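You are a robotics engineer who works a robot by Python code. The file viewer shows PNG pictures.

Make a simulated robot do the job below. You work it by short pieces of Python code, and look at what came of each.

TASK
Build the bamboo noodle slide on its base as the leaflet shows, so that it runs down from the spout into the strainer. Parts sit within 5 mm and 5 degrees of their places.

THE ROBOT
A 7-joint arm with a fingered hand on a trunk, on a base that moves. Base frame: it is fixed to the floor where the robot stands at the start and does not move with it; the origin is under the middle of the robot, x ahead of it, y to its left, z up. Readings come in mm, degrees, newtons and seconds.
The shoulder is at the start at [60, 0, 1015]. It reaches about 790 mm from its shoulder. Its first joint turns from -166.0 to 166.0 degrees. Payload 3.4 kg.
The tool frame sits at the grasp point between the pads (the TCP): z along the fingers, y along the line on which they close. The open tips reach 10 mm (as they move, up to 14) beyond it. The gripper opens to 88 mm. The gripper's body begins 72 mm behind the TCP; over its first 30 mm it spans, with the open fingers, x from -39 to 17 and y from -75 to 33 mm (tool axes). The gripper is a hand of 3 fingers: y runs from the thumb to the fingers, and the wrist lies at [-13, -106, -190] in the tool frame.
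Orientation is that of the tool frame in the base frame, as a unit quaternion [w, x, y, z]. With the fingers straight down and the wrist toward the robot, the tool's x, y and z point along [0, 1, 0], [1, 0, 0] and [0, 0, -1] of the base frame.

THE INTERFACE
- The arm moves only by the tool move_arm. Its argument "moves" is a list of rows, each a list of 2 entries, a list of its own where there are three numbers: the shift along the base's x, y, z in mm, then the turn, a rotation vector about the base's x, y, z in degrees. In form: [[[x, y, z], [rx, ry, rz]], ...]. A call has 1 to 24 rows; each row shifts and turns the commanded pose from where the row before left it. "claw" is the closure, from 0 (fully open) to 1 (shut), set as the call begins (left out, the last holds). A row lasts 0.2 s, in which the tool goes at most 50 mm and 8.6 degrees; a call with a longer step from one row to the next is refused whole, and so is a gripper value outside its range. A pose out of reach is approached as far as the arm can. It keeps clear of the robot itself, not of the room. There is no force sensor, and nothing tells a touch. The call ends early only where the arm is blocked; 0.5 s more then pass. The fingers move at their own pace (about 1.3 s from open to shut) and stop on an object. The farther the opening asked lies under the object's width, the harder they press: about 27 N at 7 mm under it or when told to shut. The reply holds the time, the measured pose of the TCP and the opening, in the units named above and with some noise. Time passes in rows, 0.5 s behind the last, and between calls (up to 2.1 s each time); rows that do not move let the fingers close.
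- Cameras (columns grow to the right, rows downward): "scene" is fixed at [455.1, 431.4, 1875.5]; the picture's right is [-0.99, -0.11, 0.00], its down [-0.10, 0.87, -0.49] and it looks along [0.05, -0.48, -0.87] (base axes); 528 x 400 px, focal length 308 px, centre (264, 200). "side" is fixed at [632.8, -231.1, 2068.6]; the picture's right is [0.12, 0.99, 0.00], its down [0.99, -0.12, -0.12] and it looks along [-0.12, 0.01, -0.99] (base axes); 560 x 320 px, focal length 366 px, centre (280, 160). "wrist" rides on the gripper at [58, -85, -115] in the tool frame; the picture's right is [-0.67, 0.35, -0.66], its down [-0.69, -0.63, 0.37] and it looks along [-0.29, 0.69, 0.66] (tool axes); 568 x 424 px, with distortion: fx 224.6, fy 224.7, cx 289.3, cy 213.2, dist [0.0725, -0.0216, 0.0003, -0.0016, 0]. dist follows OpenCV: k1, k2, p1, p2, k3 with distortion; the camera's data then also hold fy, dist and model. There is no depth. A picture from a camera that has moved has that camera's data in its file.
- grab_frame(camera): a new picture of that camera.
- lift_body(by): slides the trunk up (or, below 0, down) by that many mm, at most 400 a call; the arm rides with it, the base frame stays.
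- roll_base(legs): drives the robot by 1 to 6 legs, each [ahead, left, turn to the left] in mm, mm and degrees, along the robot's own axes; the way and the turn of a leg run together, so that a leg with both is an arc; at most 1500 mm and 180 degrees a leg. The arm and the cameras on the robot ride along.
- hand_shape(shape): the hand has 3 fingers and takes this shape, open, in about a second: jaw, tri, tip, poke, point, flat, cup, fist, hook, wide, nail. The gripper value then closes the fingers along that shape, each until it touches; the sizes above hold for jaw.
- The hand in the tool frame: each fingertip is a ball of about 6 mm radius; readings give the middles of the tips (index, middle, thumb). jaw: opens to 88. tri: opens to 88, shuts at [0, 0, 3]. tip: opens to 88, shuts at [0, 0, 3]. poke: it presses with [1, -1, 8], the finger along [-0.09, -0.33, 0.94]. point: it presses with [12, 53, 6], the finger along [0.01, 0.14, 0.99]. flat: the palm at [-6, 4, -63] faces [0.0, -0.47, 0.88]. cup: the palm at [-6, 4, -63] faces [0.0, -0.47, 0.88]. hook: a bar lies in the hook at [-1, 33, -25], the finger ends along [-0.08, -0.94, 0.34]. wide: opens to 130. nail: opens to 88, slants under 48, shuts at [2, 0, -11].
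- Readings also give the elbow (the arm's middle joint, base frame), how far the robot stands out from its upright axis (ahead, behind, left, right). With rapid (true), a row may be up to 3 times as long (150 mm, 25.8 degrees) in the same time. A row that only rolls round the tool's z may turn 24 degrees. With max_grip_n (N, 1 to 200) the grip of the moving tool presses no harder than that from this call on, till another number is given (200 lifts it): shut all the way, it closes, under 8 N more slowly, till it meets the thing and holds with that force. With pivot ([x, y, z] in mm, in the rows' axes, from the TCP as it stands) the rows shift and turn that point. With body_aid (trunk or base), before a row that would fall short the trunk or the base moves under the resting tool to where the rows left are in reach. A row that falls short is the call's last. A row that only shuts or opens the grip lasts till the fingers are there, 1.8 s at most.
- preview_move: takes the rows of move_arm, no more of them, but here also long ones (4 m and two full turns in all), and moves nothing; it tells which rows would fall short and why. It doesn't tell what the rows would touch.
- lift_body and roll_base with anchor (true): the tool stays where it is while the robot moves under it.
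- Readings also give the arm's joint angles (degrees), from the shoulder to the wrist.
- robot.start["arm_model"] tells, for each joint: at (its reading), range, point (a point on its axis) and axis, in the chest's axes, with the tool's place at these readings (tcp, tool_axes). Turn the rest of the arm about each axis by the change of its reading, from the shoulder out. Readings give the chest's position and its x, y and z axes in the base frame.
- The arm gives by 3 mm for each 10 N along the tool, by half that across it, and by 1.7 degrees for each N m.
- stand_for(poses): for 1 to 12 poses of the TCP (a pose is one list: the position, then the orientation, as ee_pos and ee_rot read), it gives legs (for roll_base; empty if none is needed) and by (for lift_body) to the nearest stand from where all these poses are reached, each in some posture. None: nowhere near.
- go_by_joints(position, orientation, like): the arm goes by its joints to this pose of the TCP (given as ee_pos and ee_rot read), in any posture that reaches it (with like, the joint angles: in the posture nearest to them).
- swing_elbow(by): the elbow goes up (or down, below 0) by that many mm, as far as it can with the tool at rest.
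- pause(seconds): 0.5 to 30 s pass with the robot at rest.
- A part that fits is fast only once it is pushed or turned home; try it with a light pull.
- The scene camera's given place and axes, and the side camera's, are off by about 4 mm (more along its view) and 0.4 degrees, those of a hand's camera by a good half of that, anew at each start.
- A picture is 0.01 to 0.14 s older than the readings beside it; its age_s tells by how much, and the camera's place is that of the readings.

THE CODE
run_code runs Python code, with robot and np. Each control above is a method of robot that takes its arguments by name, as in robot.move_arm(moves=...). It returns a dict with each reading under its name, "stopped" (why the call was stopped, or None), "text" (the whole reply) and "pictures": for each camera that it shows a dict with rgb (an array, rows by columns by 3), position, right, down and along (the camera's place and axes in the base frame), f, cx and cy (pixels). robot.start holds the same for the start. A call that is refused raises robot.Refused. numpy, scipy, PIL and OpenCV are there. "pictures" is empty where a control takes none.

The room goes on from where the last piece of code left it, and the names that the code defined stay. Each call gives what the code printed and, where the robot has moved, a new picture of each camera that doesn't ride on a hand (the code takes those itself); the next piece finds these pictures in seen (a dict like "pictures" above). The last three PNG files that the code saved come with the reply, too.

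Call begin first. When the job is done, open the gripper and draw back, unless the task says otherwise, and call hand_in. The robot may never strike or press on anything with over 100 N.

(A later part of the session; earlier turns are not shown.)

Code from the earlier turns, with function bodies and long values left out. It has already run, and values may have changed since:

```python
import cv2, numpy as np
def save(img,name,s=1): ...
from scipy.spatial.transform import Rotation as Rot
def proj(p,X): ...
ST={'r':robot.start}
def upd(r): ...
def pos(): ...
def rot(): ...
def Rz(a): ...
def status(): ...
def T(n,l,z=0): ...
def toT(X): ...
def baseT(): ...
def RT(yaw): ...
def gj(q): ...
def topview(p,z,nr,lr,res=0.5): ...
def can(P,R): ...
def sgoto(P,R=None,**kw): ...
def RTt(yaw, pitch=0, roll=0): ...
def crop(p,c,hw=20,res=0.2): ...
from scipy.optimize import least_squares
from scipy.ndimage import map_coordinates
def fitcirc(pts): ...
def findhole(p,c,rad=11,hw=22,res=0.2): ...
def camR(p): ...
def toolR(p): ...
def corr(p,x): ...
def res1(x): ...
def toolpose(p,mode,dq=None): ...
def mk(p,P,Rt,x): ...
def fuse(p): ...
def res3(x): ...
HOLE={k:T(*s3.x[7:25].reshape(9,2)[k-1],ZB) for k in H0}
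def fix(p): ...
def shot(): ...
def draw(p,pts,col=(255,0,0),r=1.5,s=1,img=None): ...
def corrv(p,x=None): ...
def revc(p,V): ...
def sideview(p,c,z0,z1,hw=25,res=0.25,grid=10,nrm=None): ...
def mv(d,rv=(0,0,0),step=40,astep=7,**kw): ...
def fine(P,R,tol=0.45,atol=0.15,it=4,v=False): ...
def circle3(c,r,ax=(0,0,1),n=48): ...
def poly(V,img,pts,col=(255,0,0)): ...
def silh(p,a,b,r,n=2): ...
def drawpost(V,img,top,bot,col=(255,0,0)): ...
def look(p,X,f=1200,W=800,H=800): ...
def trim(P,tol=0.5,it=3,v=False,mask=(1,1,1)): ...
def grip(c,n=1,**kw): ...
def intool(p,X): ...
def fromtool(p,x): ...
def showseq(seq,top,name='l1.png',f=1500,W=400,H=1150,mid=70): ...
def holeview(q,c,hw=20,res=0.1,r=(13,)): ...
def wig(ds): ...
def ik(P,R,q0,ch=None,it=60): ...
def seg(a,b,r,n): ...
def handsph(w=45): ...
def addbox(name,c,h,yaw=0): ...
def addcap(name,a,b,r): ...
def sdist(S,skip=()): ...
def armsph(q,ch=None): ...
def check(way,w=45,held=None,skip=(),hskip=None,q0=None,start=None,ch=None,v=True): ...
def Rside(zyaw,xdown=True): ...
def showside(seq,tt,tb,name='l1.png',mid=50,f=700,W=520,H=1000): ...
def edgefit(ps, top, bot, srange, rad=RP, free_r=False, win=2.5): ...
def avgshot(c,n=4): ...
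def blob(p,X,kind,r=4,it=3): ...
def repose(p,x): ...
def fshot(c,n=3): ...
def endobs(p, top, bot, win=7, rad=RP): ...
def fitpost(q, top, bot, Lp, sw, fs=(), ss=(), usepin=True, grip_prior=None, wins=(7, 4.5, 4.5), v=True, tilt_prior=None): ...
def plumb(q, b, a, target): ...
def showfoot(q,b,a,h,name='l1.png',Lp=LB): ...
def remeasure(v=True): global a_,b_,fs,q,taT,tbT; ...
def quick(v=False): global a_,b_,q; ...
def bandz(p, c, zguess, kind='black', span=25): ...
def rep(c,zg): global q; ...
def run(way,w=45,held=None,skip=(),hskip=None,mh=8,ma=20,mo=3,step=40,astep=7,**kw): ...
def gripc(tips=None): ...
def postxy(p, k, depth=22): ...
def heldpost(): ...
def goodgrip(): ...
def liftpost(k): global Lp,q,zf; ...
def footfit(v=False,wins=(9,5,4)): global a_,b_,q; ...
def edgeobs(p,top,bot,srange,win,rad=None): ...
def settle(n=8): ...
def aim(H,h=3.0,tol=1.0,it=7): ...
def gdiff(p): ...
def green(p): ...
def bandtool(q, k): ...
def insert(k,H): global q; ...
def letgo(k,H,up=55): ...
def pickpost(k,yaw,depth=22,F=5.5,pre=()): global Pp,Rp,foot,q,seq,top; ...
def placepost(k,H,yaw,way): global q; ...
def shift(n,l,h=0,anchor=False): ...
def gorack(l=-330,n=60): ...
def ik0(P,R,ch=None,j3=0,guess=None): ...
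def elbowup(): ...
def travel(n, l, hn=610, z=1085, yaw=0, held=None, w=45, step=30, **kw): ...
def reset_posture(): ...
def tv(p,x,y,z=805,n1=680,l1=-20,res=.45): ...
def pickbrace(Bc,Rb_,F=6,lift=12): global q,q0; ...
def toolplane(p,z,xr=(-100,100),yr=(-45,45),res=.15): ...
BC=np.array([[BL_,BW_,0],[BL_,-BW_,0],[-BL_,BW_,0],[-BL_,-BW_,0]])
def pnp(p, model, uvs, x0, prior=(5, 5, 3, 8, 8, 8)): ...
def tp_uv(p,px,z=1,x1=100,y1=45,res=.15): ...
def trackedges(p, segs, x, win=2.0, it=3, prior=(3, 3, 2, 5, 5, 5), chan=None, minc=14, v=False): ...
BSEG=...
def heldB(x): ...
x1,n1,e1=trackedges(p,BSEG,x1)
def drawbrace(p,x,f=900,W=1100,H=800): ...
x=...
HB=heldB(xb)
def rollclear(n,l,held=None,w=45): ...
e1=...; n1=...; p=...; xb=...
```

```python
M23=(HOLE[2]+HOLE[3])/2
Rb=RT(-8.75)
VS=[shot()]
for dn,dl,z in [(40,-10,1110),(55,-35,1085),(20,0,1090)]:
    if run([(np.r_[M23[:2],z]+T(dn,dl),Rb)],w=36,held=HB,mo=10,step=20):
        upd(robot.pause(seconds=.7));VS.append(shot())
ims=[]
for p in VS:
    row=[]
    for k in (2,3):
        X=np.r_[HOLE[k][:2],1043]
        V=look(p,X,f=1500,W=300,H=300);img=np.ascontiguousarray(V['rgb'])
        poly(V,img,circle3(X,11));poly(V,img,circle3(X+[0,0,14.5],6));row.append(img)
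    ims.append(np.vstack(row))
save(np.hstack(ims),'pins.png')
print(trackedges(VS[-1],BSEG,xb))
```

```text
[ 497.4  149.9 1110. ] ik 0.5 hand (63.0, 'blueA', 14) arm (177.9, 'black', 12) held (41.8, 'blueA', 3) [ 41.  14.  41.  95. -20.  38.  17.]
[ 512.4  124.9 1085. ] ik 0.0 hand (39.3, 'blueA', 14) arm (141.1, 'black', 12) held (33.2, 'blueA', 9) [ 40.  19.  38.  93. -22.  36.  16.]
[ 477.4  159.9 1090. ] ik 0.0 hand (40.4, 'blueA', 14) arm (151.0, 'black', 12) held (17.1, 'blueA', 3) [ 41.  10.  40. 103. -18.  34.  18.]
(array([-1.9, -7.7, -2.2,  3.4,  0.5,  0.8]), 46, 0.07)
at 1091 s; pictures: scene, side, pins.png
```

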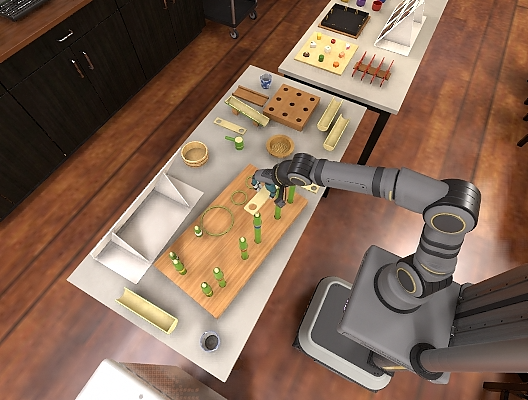

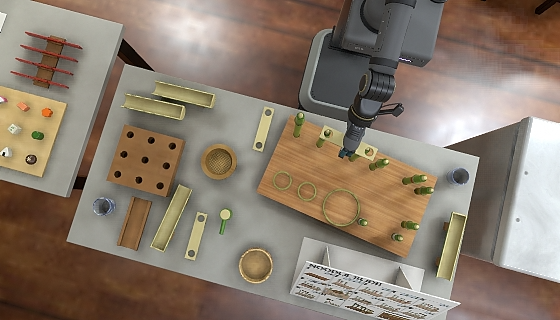

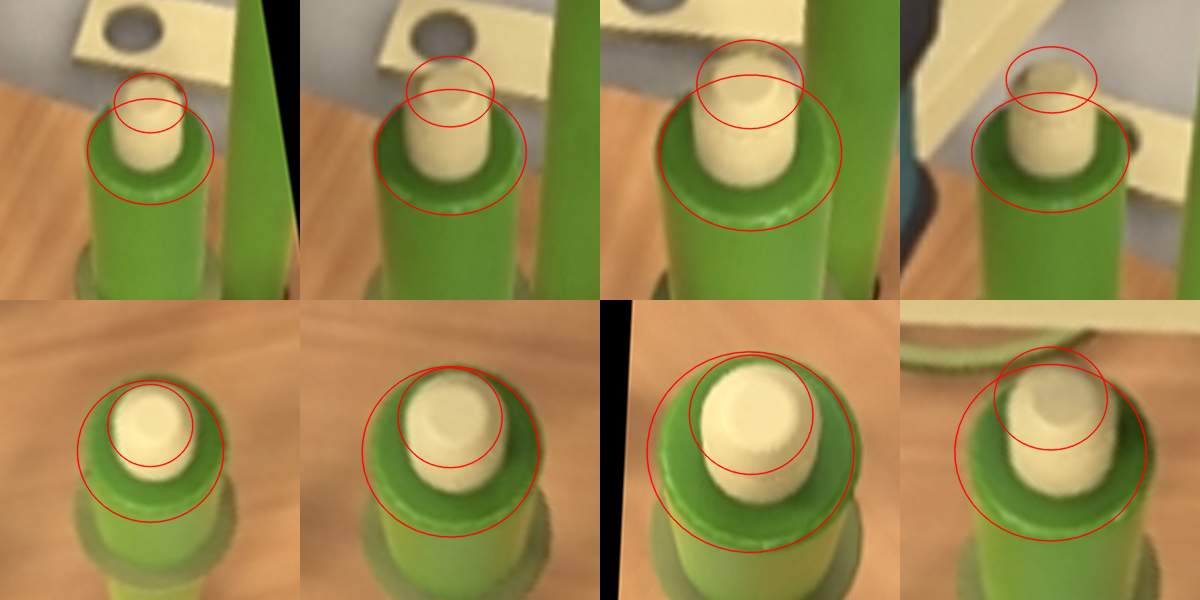

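```python
BC2=BC[[0,1,3,2]]
def drawbrace(p,x,f=900,W=1100,H=800):
    V=look(p,fromtool(p,x[:3]),f=f,W=W,H=H);img=np.ascontiguousarray(V['rgb']);Rr=Rot.from_rotvec(x[3:],degrees=True)
    poly(V,img,fromtool(p,x[:3]+Rr.apply(np.vstack([BC2,BC2[:1]]))))
    for s in (-60,60): poly(V,img,fromtool(p,x[:3]+Rr.apply(circle3([s,0,0],12.5))))
    return img
def trackB(p,x,n=3):
    for i in range(n): x,n1,e1=trackedges(p,BSEG,x)
    return x,n1,e1
for p_ in VS: print(trackB(p_,xb),p_['w'],p_['tips'].tolist())
upd(robot.pause(seconds=1.5));p=shot();x1,n1,e1=trackB(p,xb);print(x1,n1,e1,p['w'],p['tips'].tolist())
save(drawbrace(p,x1),'b.png')
```

```text
(array([-1.5, -5.8,  0.7,  0.7, -2.3,  0.6]), 55, 0.07) 29.2 [[5.3, 17.7, 4.2], [-8.3, 17.2, 2.3], [0.2, -27.8, 1.7]]
(array([-0.8, -5.1,  1.3,  0.4, -3.3,  0.8]), 52, 0.08) 29.0 [[6.1, 17.4, 4.0], [-8.3, 17.2, 2.3], [1.5, -26.7, 2.5]]
(array([-0.8, -5.2,  1.1,  0.7, -3.2,  0.8]), 55, 0.07) 28.8 [[6.1, 17.4, 4.0], [-8.3, 17.2, 2.3], [1.5, -26.7, 2.5]]
(array([-1.7, -7.5, -1.8,  3. ,  0.3,  1. ]), 47, 0.08) 28.5 [[4.6, 17.2, 4.3], [-8.3, 17.2, 2.3], [1.5, -26.7, 2.5]]
[-1.7 -7.5 -1.7  2.8  0.2  1.2] 48 0.09 28.5 [[4.6, 17.2, 4.3], [-8.3, 17.2, 2.3], [1.5, -26.7, 2.5]]
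at 1093 s; pictures: scene, side, b.png
```

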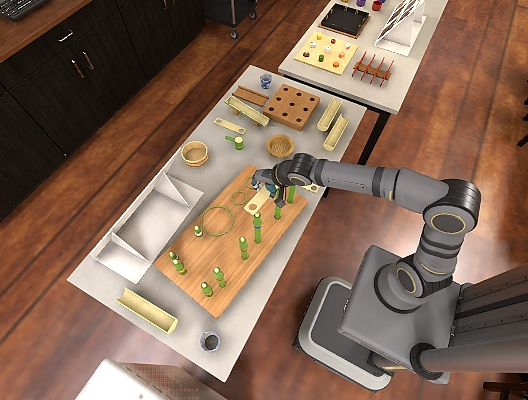

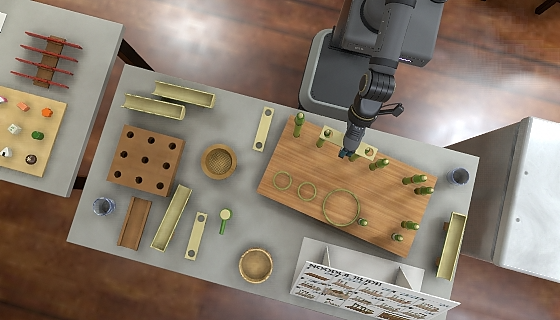

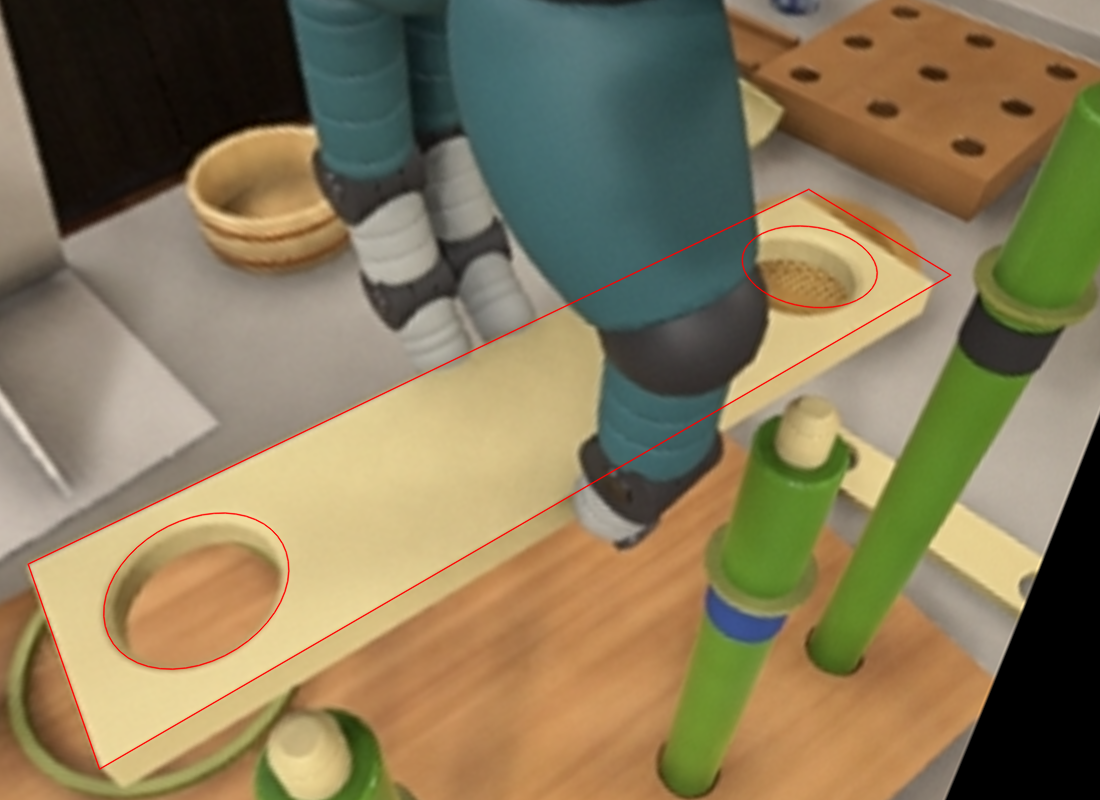

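```python
def trackedges2(p,segs,x,win=2.5,it=4,prior=(3,3,2,5,6,5),minc=14,v=False):
    # edge = first strong colour change going outward from the inside of the face
    im=p['rgb'].astype(float);x0=np.array(x,float);x=x0.copy()
    for k in range(it):
        M=[];U=[];N=[];Rr=Rot.from_rotvec(x[3:],degrees=True)
        for a,b,nr,n in segs:
            for t in np.linspace(0,1,n):
                m=np.array(a,float)+(np.array(b,float)-a)*t
                u0,u1=proj(p,fromtool(p,x[:3]+Rr.apply([m,m+np.array(nr)])))
                tgm=np.array(b,float)-a;tgm/=np.linalg.norm(tgm);u2=proj(p,fromtool(p,x[:3]+Rr.apply(m+tgm)))
                tg=(u2-u0)/np.linalg.norm(u2-u0);nn=np.array([-tg[1],tg[0]]);sc=(u1-u0)@nn
                if sc<0: nn=-nn;sc=-sc
                ts=np.linspace(-1,1,41)*max(win*sc,2.5)*(1 if k<2 else .75);uv=u0+ts[:,None]*nn
                if uv.min()<2 or uv[:,0].max()>565 or uv[:,1].max()>421: continue
                pr=np.stack([map_coordinates(im[...,c],[uv[:,1],uv[:,0]],order=1) for c in range(3)],1)
                ins=pr[:4].mean(0)
                if not (ins[0]>150 and ins[1]>140 and 0.84<ins[1]/ins[0]<1.0 and 0.5<ins[2]/ins[0]<0.75): continue
                g=np.linalg.norm(pr[8:]-pr[:-8],axis=1)
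                pk=[j for j in range(1,len(g)-1) if g[j]>=g[j-1] and g[j]>=g[j+1] and g[j]>max(minc,.35*g.max())]
                if not pk: continue
                j=pk[0];lo,hi=max(0,j-4),min(len(g),j+5);w=np.clip(g[lo:hi]-g[j]*.7,0,None);jj=(w*np.arange(lo,hi)).sum()/w.sum()+4
                M.append(m);U.append(u0+np.interp(jj,np.arange(41),ts)*nn);N.append(nn)
        M,U,N=map(np.array,(M,U,N))
        def rs(x): return np.r_[((proj(p,fromtool(p,x[:3]+Rot.from_rotvec(x[3:],degrees=True).apply(M)))-U)*N).sum(1)/.3/max(1,np.sqrt(len(M)/25)),(x-x0)/np.array(prior)]
        s=least_squares(rs,x,loss='soft_l1',f_scale=.7);x=s.x
    err=np.median(np.abs(s.fun[:-6]))*.3*max(1,np.sqrt(len(M)/25))
    return x,len(M),round(float(err),2)
BSEG2=BSEG[:4]+[([-76,-17.9,0],[-42,-17.9,0],[0,-1,0],14),([-77,17.9,0],[-72,17.9,0],[0,1,0],4)]
for p_ in VS+[p]: print(trackedges2(p_,BSEG2,np.array([-1,-5.2,1.1,.6,-3,.8])))
xb=trackedges2(p,BSEG2,np.array([-1,-5.2,1.1,.6,-3,.8]))[0]
save(drawbrace(p,xb),'b.png')
```

```text
(array([-1.4, -5.6,  0.9,  0.5, -2.4,  0.6]), 65, 0.07)
(array([-0.7, -5.1,  1.4,  0.3, -3.4,  0.9]), 62, 0.08)
(array([-0.7, -5.1,  1.3,  0.4, -3.4,  0.9]), 64, 0.08)
(array([-1. , -5.4,  1.2,  0.9, -0.1,  1.3]), 61, 0.06)
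(array([-1.1, -5.5,  1.2,  1. ,  0. ,  1.3]), 62, 0.07)
at 1093 s; pictures: b.png
```

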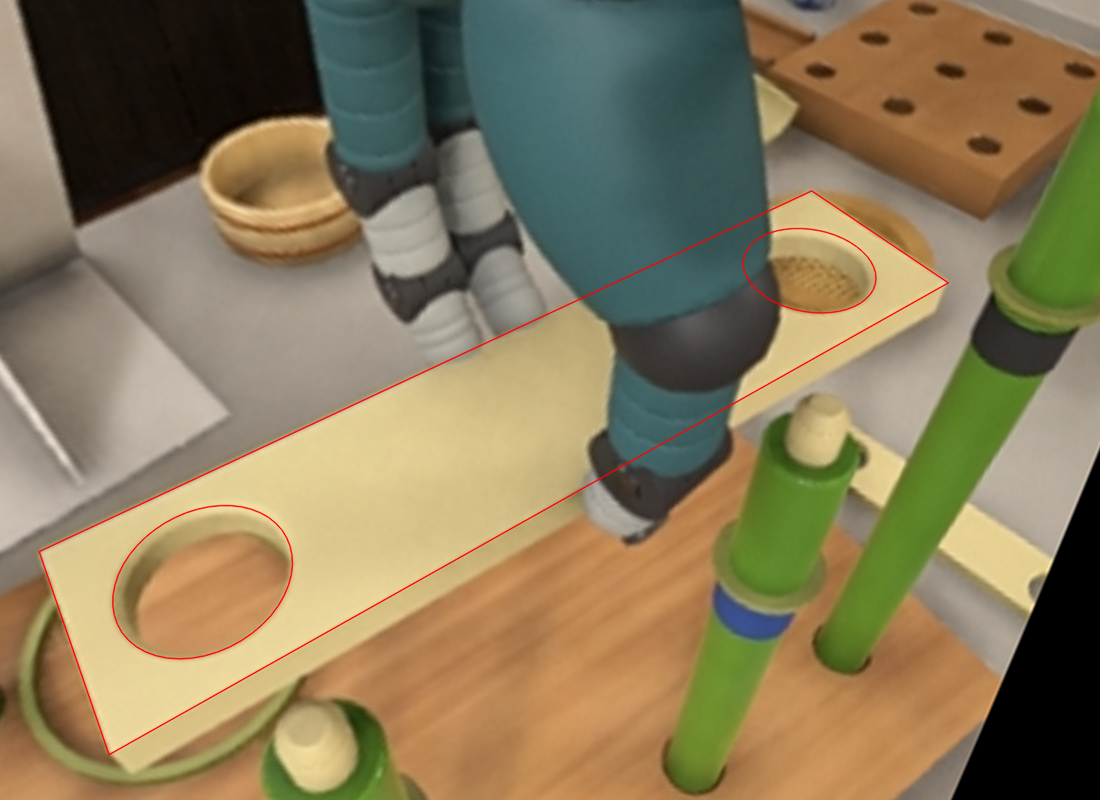

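```python
def bstate(p,A,B,v=True):
    # A: post under the brace's -x hole, B: under +x hole
    global xb
    x,n1,e1=trackedges2(p,BSEG2,xb)
    if n1>=30 and e1<.2: xb=x
    Rr=Rot.from_rotvec(xb[3:],degrees=True);h=fromtool(p,xb[:3]+Rr.apply([[-60,0,0],[60,0,0]]))
    eA=h[0]-np.r_[A[:2],0];eB=h[1]-np.r_[B[:2],0]
    if v: print('xb',xb,n1,e1,'A',toT(eA),'B',toT(eB),'w',p['w'],'tcpz',round(p['P'][2],1))
    return h
def servoB(A,B,z,it=3,tol=.6,wait=1.0,level=True):
    for i in range(it+1):
        upd(robot.pause(seconds=wait));p=shot();h=bstate(p,A,B)
        c=h.mean(0);tgt=np.r_[(A[:2]+B[:2])/2,z];u=h[1]-h[0];u0=(B-A)[:2]
        dy=np.degrees(np.arctan2(u0[1],u0[0])-np.arctan2(u[1],u[0]));dy=(dy+180)%360-180
        d=tgt-c
        if (np.linalg.norm(d[:2])<tol and abs(d[2])<1.5 and abs(dy)<.45) or i==it: return p
        g=1 if i==0 else .8
        Rn=Rz(dy*g)*p['Rt'];Pn=(c+d*g)-Rn.apply(intool(p,c))
        r=mv(Pn-p['P'],[0,0,dy*g],step=8,astep=2)
        if r['stopped']: return shot()
A_,B_=HOLE[2]+T(0.3,0.3),HOLE[3]+T(0,-0.7)
p=servoB(A_,B_,1076)
save(drawbrace(p,xb),'b.png')
```

```text
xb [-1.4 -5.7  1.   1.   0.2  0.5] 63 0.09 A [  12.7   -0.6 1087.5] B [  13.7    0.3 1087.6] w 28.5 tcpz 1088.5
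xb [-1.3 -5.6  1.2  0.7  0.1  0.6] 60 0.09 A [   0.9    0.9 1075.6] B [   0.9    2.  1075.4] w 28.5 tcpz 1076.6
xb [-1.3 -5.5  1.2  0.7  0.   0.6] 62 0.09 A [  -1.2   -0.9 1076.8] B [  -0.9    0.1 1076.6] w 28.5 tcpz 1077.9
xb [-1.3 -5.5  1.2  0.7  0.   0.6] 64 0.1 A [   0.2   -0.4 1076. ] B [   0.3    0.7 1075.8] w 28.5 tcpz 1077.1
at 1099 s; pictures: scene, side, b.png
```

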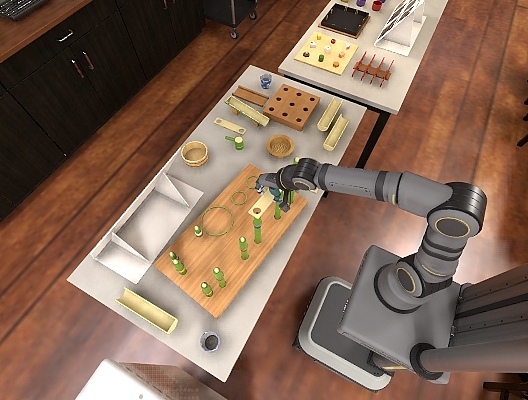

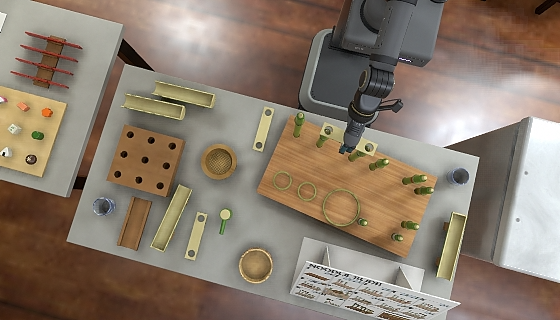

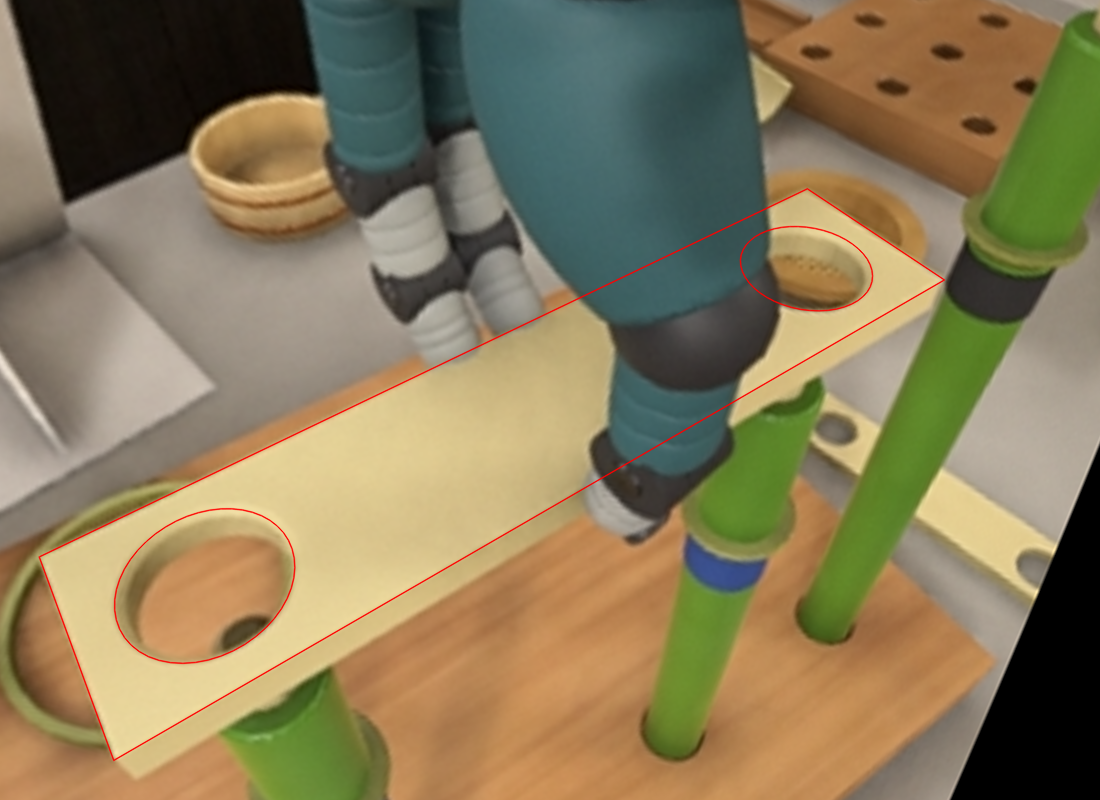

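```python
print(check([(pos()+[0,0,-76],rot())],w=50))
r=mv([0,0,-21],step=4);upd(robot.pause(seconds=.8));p=shot();bstate(p,A_,B_)
def twoholes(p,A,B,sh):
    Rr=Rot.from_rotvec(xb[3:],degrees=True);ims=[]
    for s,Pn in ((60,B),(-60,A)):
        c=fromtool(p,xb[:3]+Rr.apply([s,0,0]));V=look(p,c,f=2200,W=600,H=600);img=np.ascontiguousarray(V['rgb'])
        poly(V,img,fromtool(p,xb[:3]+Rr.apply(circle3([s,0,0],12.5))))
        poly(V,img,circle3(np.r_[Pn[:2],sh],11),(0,255,255));poly(V,img,circle3(np.r_[Pn[:2],sh+14],4),(0,0,255));ims.append(img)
    return np.hstack(ims)
save(twoholes(p,A_,B_,1043),'h.png')
```

```text
[ 463.5  159.9 1001.4] ik 0.0 hand (25.5, 'blueA', 23) arm (115.7, 'blueA', 12) held  [ 34.  14.  33. 114. -32.  19.  31.]
[(np.float64(0.034750359656133926), 25.5, 115.7, 1000000000.0, array([ 34.2,  14.4,  32.5, 114.4, -31.8,  19.1,  30.7]))]
xb [-1.2 -6.   0.8  0.2 -2.   1.1] 65 0.08 A [   0.2   -0.2 1058. ] B [   1.3    0.6 1053.5] w 29.2 tcpz 1056.5
at 1102 s; pictures: scene, side, h.png
```

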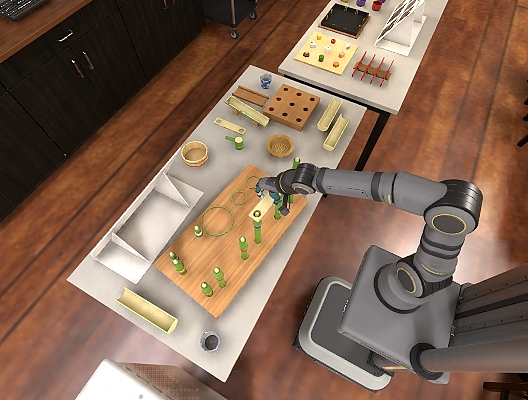

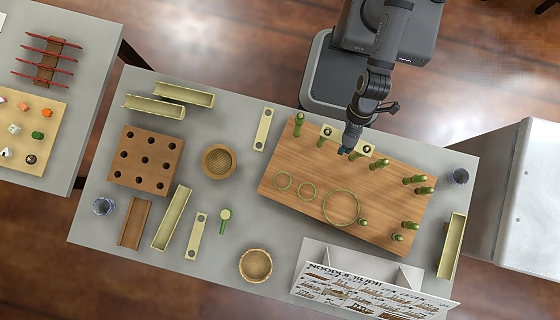

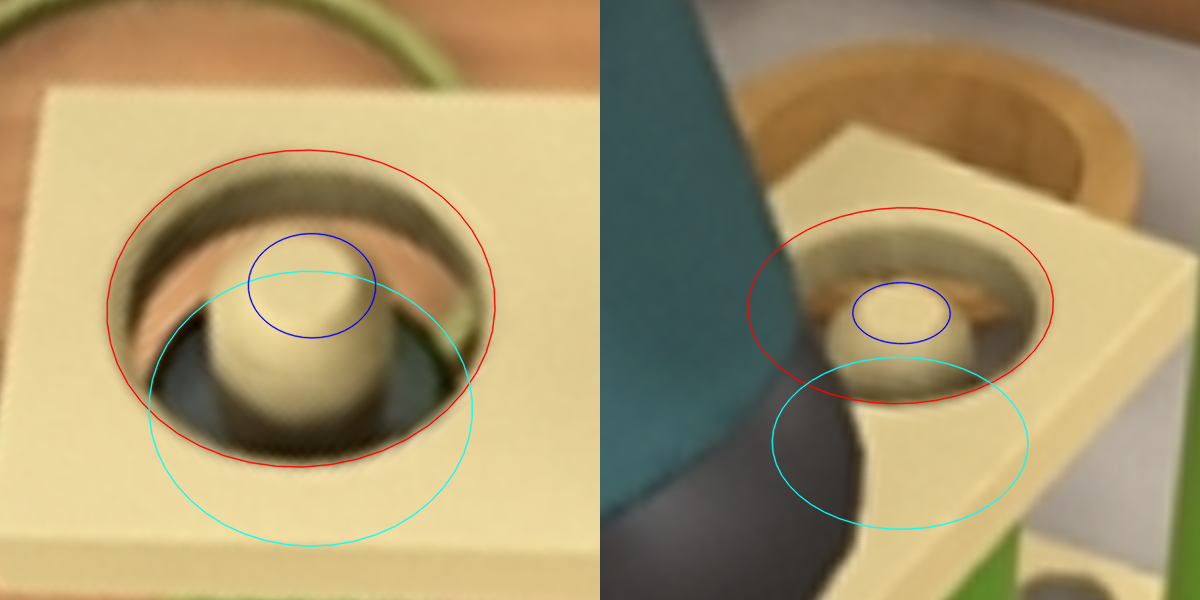

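```python
r=mv(T(-0.8,0,-4),step=2);upd(robot.pause(seconds=.5));p=shot();bstate(p,A_,B_)
for i in range(4):
    r=mv([0,0,-4],step=2);p=shot();h=bstate(p,A_,B_)
    if r['stopped'] or xb[2]<-1.5 or abs(xb[4])>5 or abs(xb[3])>5: print('resist');break
save(twoholes(p,A_,B_,1043),'h.png')
```

```text
xb [-1.2 -6.   0.9  0.2 -2.1  1.2] 65 0.07 A [  -0.3   -0.7 1053.3] B [   0.8    0.1 1048.5] w 29.2 tcpz 1051.8
xb [-1.1 -6.   0.9  0.2 -2.2  1.2] 63 0.07 A [  -0.2   -0.  1049.2] B [   0.9    0.7 1044.5] w 29.2 tcpz 1047.7
xb [-1.2 -5.6  1.3  0.6 -0.   0.9] 60 0.06 A [   0.5    0.2 1042.4] B [   1.1    1.2 1041.9] w 28.7 tcpz 1043.4
xb [-1.2 -5.6  1.3  0.5  0.   0.9] 51 0.08 A [   1.4   -1.  1038.9] B [   2.1   -0.  1038.7] w 28.7 tcpz 1040.1
xb [-1.4 -5.7  0.9  1.2  0.8  0.2] 55 0.13 A [   1.9   -1.5 1035.2] B [   1.1   -0.4 1036.5] w 28.7 tcpz 1036.7
at 1106 s; pictures: scene, side, h.png
```

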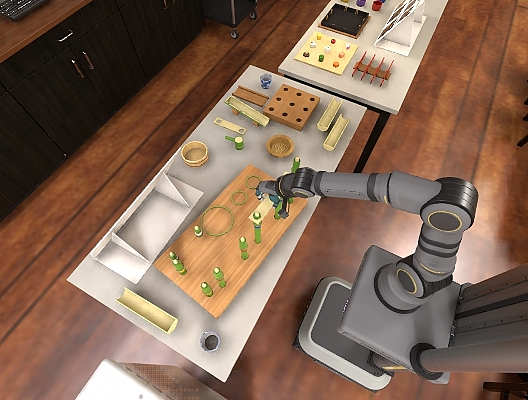

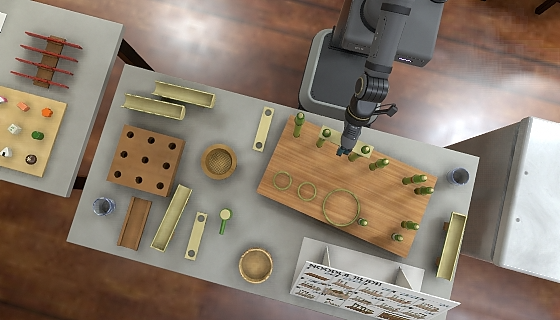

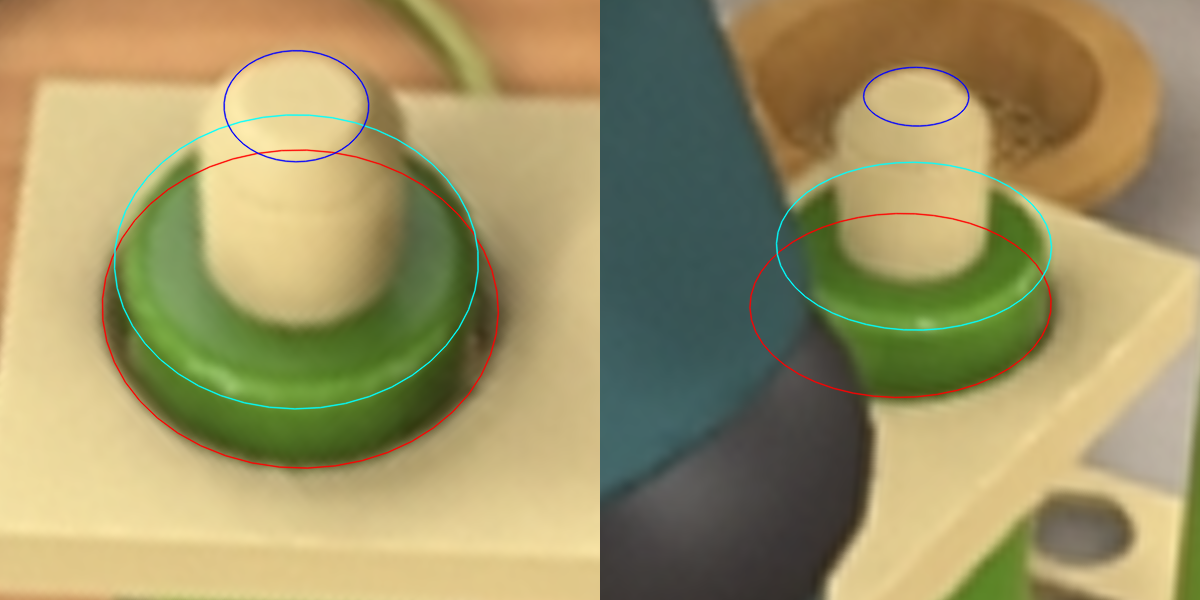

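```python
def slideB(A,B,zend,step=6):
    Pxy=None
    for i in range(14):
        p=shot();h=bstate(p,A,B);c=h.mean(0)
        if xb[2]<-1.2 or abs(xb[4])>5 or abs(xb[3])>5: print('resist');return p
        dz=zend-p['P'][2]
        if dz>-0.7: return p
        e=np.clip(((A[:2]+B[:2])/2-c[:2])*.6,-1,1)
        r=mv([e[0],e[1],max(dz,-step)],step=3)
        if r['stopped']: return shot()
    return p
p=slideB(A_,B_,1002.5)
save(p['rgb'],'w.png',2)
```

```text
xb [-1.4 -5.8  0.8  1.3  0.8  0.1] 54 0.15 A [   1.9   -1.6 1035.2] B [   1.    -0.4 1036.7] w 28.7 tcpz 1036.7
xb [-1.3 -5.5  1.1  1.1  0.6  0.3] 49 0.11 A [   0.4   -0.8 1028.5] B [  -0.4    0.3 1029.6] w 28.7 tcpz 1030.1
xb [-1.2 -5.4  1.3  0.9  0.3  0.4] 46 0.08 A [  -1.3   -0.3 1023.5] B [  -1.9    0.8 1023.9] w 28.7 tcpz 1024.9
xb [-1.3 -5.4  1.2  1.4  0.5  0.4] 49 0.11 A [  -0.4   -0.1 1017. ] B [  -0.8    1.  1017.8] w 28.7 tcpz 1018.5
xb [-1.3 -5.4  1.   1.8  0.6  0.4] 46 0.11 A [   0.3   -1.  1011.6] B [  -0.1    0.1 1012.8] w 28.7 tcpz 1013.2
xb [-1.7 -5.6  0.9  2.3  0.6 -0.3] 48 0.14 A [   1.4   -0.6 1005.5] B [  -0.5    0.7 1006.6] w 27.8 tcpz 1006.9
xb [-1.7 -5.7  0.8  1.9  0.6 -0.3] 47 0.11 A [   0.8    0.1 1001.3] B [  -1.2    1.5 1002.3] w 27.8 tcpz 1002.5
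at 1112 s; pictures: scene, side, w.png
```

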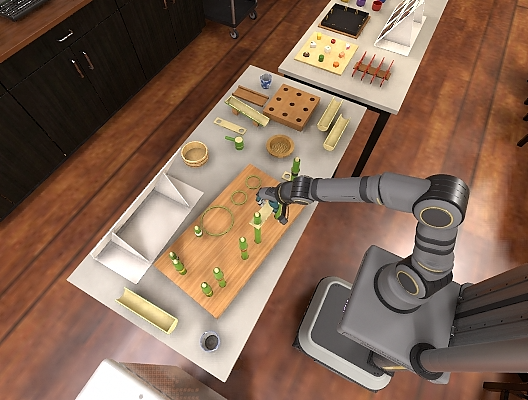

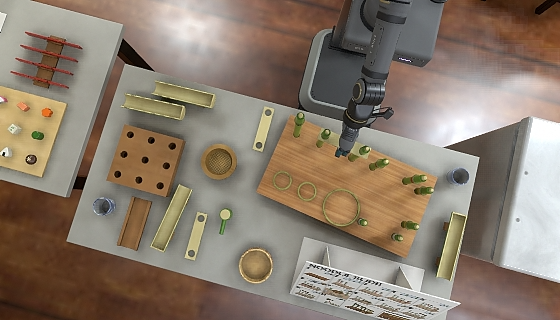

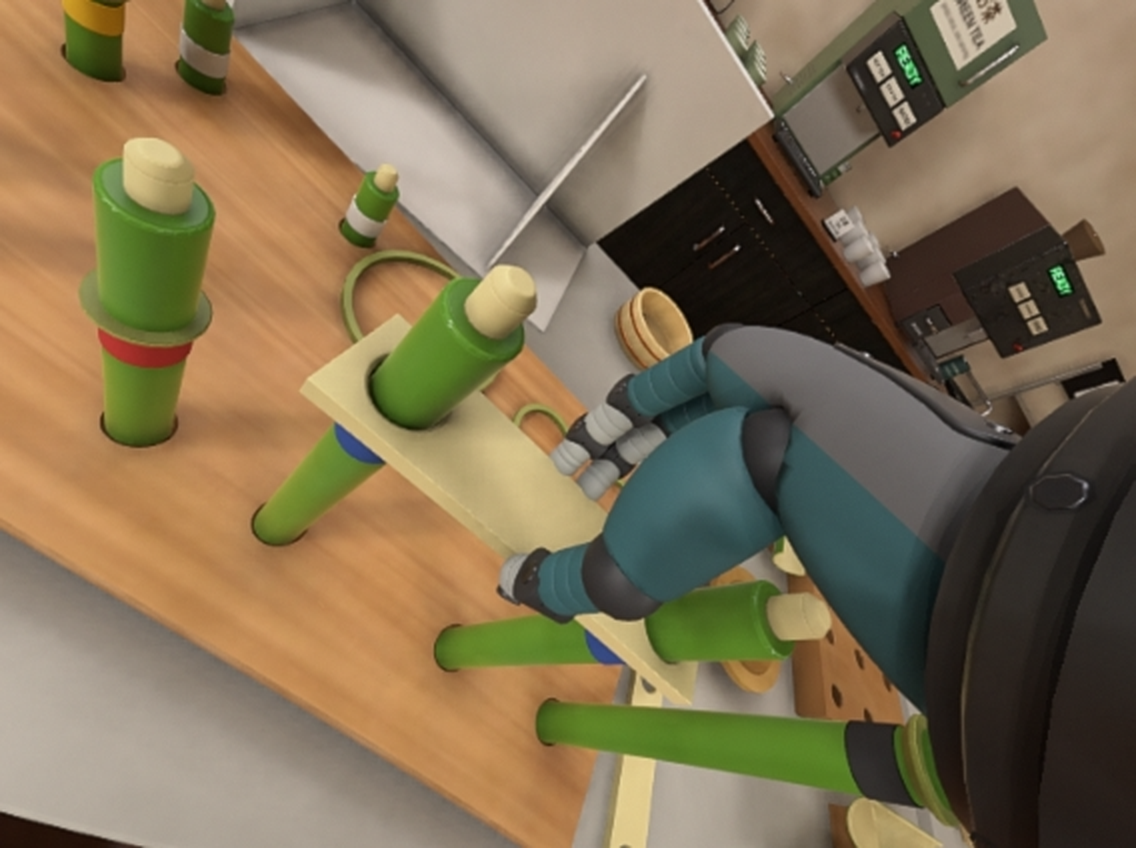

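```python
for i in range(3):
    r=mv([0,0,-1.5],step=2);p=shot();h=bstate(p,A_,B_)
    if xb[2]<-0.3: break
save(p['rgb'],'w.png',2)
```

```text
xb [-1.6 -5.4  0.8  1.   0.3 -0.3] 46 0.11 A [   1.7    0.3 1000.3] B [   0.     1.6 1000.8] w 28.1 tcpz 1001.3
xb [-1.6 -5.8 -0.1  0.9  0.4 -0.3] 46 0.12 A [   0.9   -0.9 1000.8] B [  -0.9    0.4 1001.3] w 28.2 tcpz 1000.9
xb [-1.7 -5.6 -0.1  0.6  0.4 -0.5] 47 0.12 A [   1.7   -0.4 1000.4] B [  -0.3    1.  1001.1] w 28.2 tcpz 1000.5
at 1114 s; pictures: scene, side, w.png
```

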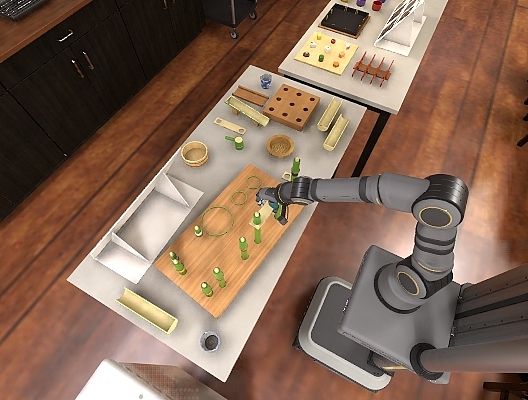

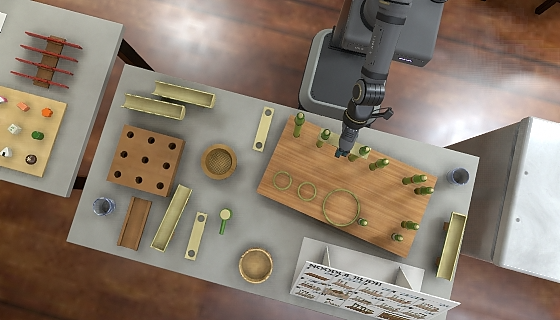

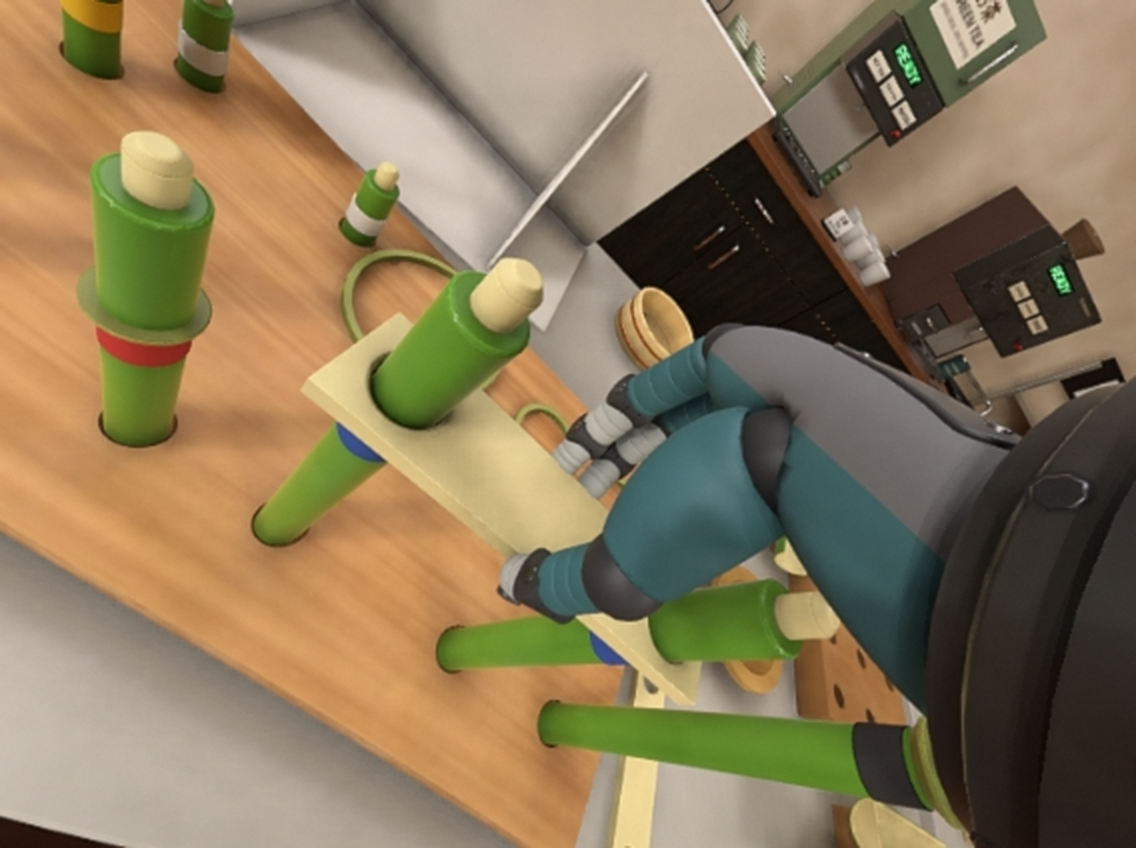

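```python
mv([0,0,1.0]);grip(0.36);upd(robot.pause(seconds=.5));status()
ok=run([(pos()+[0,0,90],rot())],w=58,step=20)
addbox('brace23',np.r_[M23[:2],996.7],[18,78.6,4],-8.75)
p=shot();V=look(p,np.r_[M23[:2],1000],f=900,W=1100,H=800);img=np.ascontiguousarray(V['rgb'])
poly(V,img,np.r_[M23[:2],1000.7]+RT(-8.75).apply(np.vstack([BC2,BC2[:1]])));save(img,'b.png')
```

```text
t 1116.2 pos [489.6, -24.0, 997.9] rot [-0.003, 0.867, 0.499, -0.003] w 57.8 j [32.4, 14.8, 30.7, 114.3, -31.8, 18.7, 30.8] elbow [139.2, 107.7, 1350.2] base [10.8, 195.7, -21.4] trunk [-577.0, 13.0]
[ 462.9  161.2 1087.9] ik 0.0 hand (34.5, 'blueA', 22) arm (125.7, 'blueA', 12) held  [ 42.   6.  40. 107. -13.  33.  14.]
at 1118 s; pictures: scene, side, b.png
```

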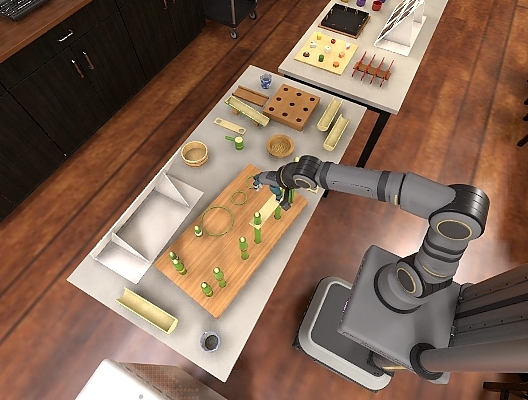

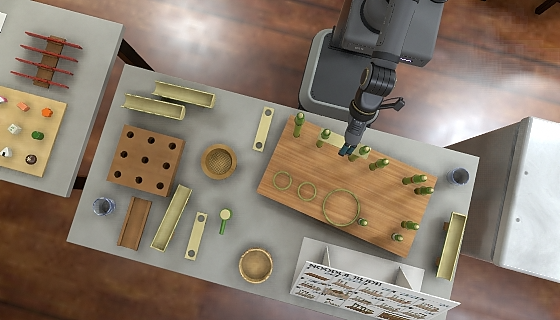

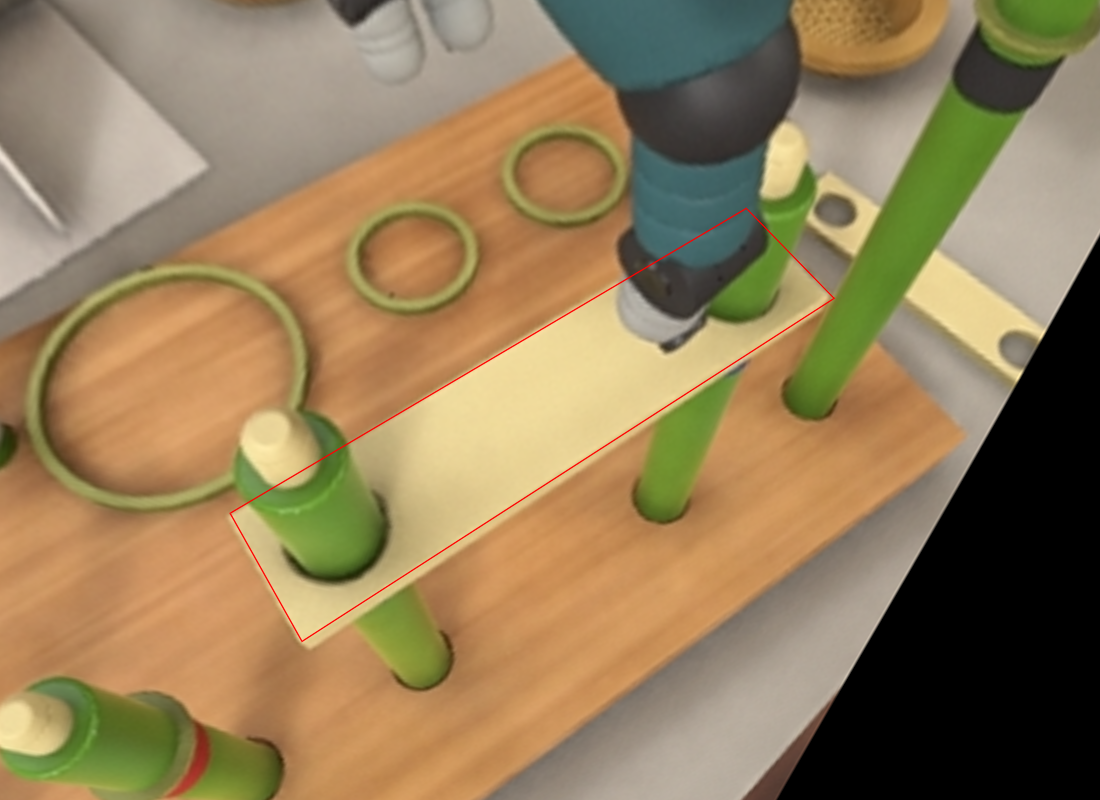

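```python
b=baseT()
ok=run([(T(500,170,1150),RT(0))],w=58,step=30)
print(rollclear(-50,-230,None,58))
if ok and rollclear(-50,-230,None,58)[0]>15:
    shift(-50,-230)
    Bc1=T(443.2,-100,0)
    way=[(T(480,-170,1050),RT(45)),(T(450,-110,920),RT(90))]
    o=check(way+[(Bc1+[0,0,812],RT(90))],w=50,skip=('table',))
```

```text
[ 500.  170. 1150.] ik 0.6 hand (59.4, 'blueB', 14) arm (183.9, 'black', 12) held  [ 40.  14.  41.  88. -11.  45.   3.]
(34.2, 'black', 14)
baseT [ -45.9 -239.3    0.6] hand [ 512.4 -253.9 1150.4] [43.0, 14.1, 44.8, 88.0, -12.2, 44.8, 4.1]
[ 480. -170. 1050.] ik 0.6 hand (142.6, 'black', 8) arm (238.6, 'black', 12) held  [ 53.  29.  63. 100.  -0.  38. -45.]
[ 450. -110.  920.] ik 0.4 hand (62.0, 'black', 8) arm (169.3, 'black', 12) held  [ 40.  58.  61.  91. -14.  49. -78.]
[ 443.2 -100.   812. ] ik 0.4 hand (17.5, 'board', 11) arm (121.6, 'trA', 12) held  [ 35.  71.  52.  90. -19.  38. -82.]
at 1122 s; pictures: scene, side
```

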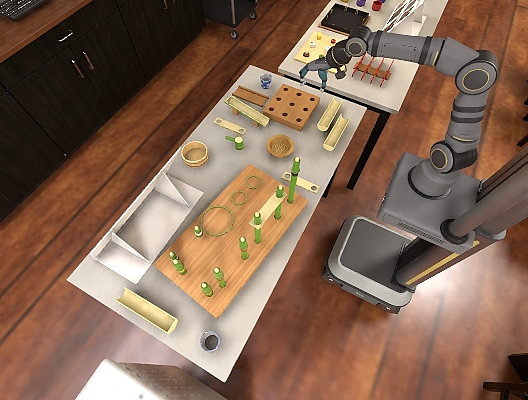

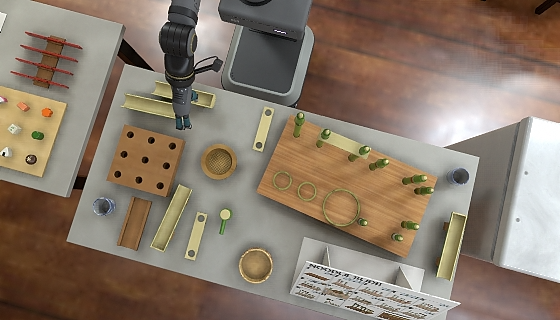

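```python
ok=run(way+[(Bc1+[0,0,865],RT(90))],w=50,claw=0.43)
elbowup();upd(robot.pause(seconds=.5))
def findbrace(p,C,yaw,ztop=808):
    # pose of a brace lying on the table, from one wrist picture
    x0=np.r_[intool(p,np.r_[C[:2],ztop]),(p['Rt'].inv()*RT(yaw)).as_rotvec(degrees=True)]
    segs=[([76,17.9,0],[-76,17.9,0],[0,1,0],30),([76,-17.9,0],[-76,-17.9,0],[0,-1,0],30),([78.6,-15,0],[78.6,15,0],[1,0,0],12),([-78.6,-15,0],[-78.6,15,0],[-1,0,0],12)]
    x,n,e=trackedges2(p,segs,x0,win=4);x,n,e=trackedges2(p,segs,x,win=2.5)
    c=fromtool(p,x[:3]);Rw=p['Rt']*Rot.from_rotvec(x[3:],degrees=True);y=toT(Rw.apply([0,1,0]))
    return c,np.degrees(np.arctan2(y[1],y[0])),x,n,e
p=shot();c,yw,x,n,e=findbrace(p,Bc1,90);print(toT(c),yw,x,n,e)
save(drawbrace(p,x),'b.png');status()
```

```text
[ 480. -170. 1050.] ik 0.6 hand (142.6, 'black', 8) arm (238.6, 'black', 12) held  [ 53.  29.  63. 100.  -0.  38. -45.]
[ 450. -110.  920.] ik 0.4 hand (62.0, 'black', 8) arm (169.3, 'black', 12) held  [ 40.  58.  61.  91. -14.  49. -78.]
[ 443.2 -100.   865. ] ik 0.5 hand (38.2, 'board', 4) arm (158.4, 'black', 12) held  [ 37.  64.  56.  93. -17.  42. -79.]
elbow [12.7, 47.8, 20.9, 91.8, 31.3, 45.4, -111.0]
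[ 443.3 -100.4  808.6] 89.72356834118669 [ 2.6 -0.5 57.  -0.   0.1  0.4] 72 0.05
t 1128.6 pos [376.3, -258.8, 866.5] rot [0.002, 0.19, 0.982, -0.002] w 50.7 j [12.6, 47.7, 20.8, 91.8, 31.3, 45.4, -110.9] elbow [108.4, -332.7, 1256.5] base [-132.2, -204.5, -21.4] trunk [-577.0, 13.0]
at 1129 s; pictures: scene, side, b.png
```

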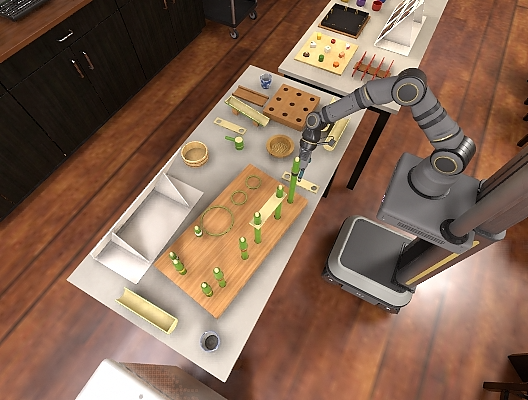

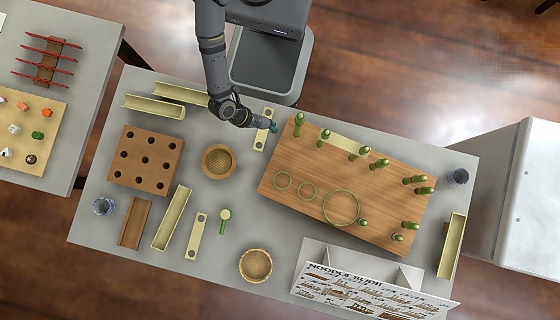

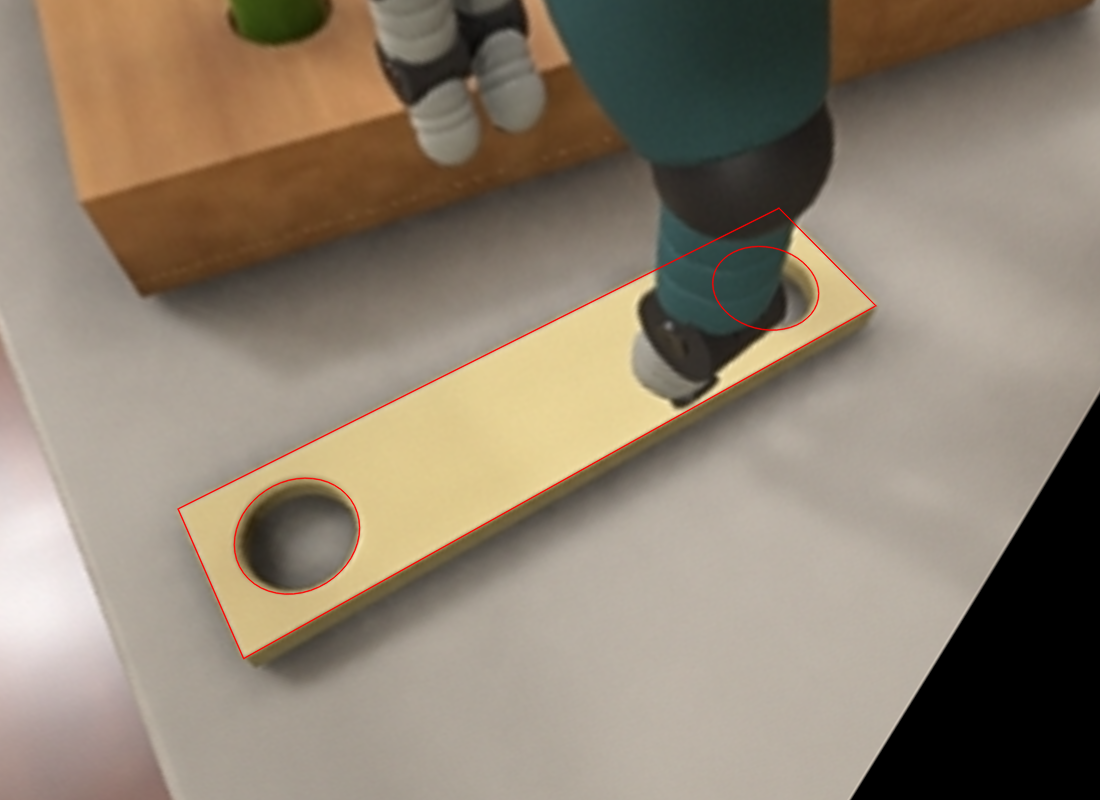

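```python
ok=pickbrace(np.r_[c[:2],0],RT(yw));print(ok)
p=shot();xb,n,e=trackedges2(p,BSEG2,np.array([-1,-4,1.1,0,0,0]),win=4);xb,n,e=trackedges2(p,BSEG2,xb);print(xb,n,e)
save(drawbrace(p,xb),'b.png')
```

```text
[ 442.3 -100.3  853.6] ik 0.2 hand (33.3, 'board', 4) arm (156.5, 'trA', 12) held  [  13.   49.   21.   93.   32.   44. -112.]
[ 442.3 -100.3  812.6] ik 0.6 hand (18.1, 'board', 11) arm (121.4, 'trA', 12) held  [  13.   56.   21.   90.   32.   40. -115.]
down [ 0.1 -0.8  1.7] [-0.1 -0.  -0.1]
down [-0.5 -0.5  0.9]
32.0 [[5.1, 19.5, 3.2], [-9.9, 19.8, 3.3], [-0.4, -24.8, 2.7]] [-0.2 -0.1  1.3]
31.5 [[5.1, 19.5, 3.2], [-9.9, 19.8, 3.3], [-0.4, -24.8, 2.7]]
True
[-1.1 -2.8  0.8  0.9 -0.5 -0.2] 68 0.06
at 1139 s; pictures: scene, side, b.png
```

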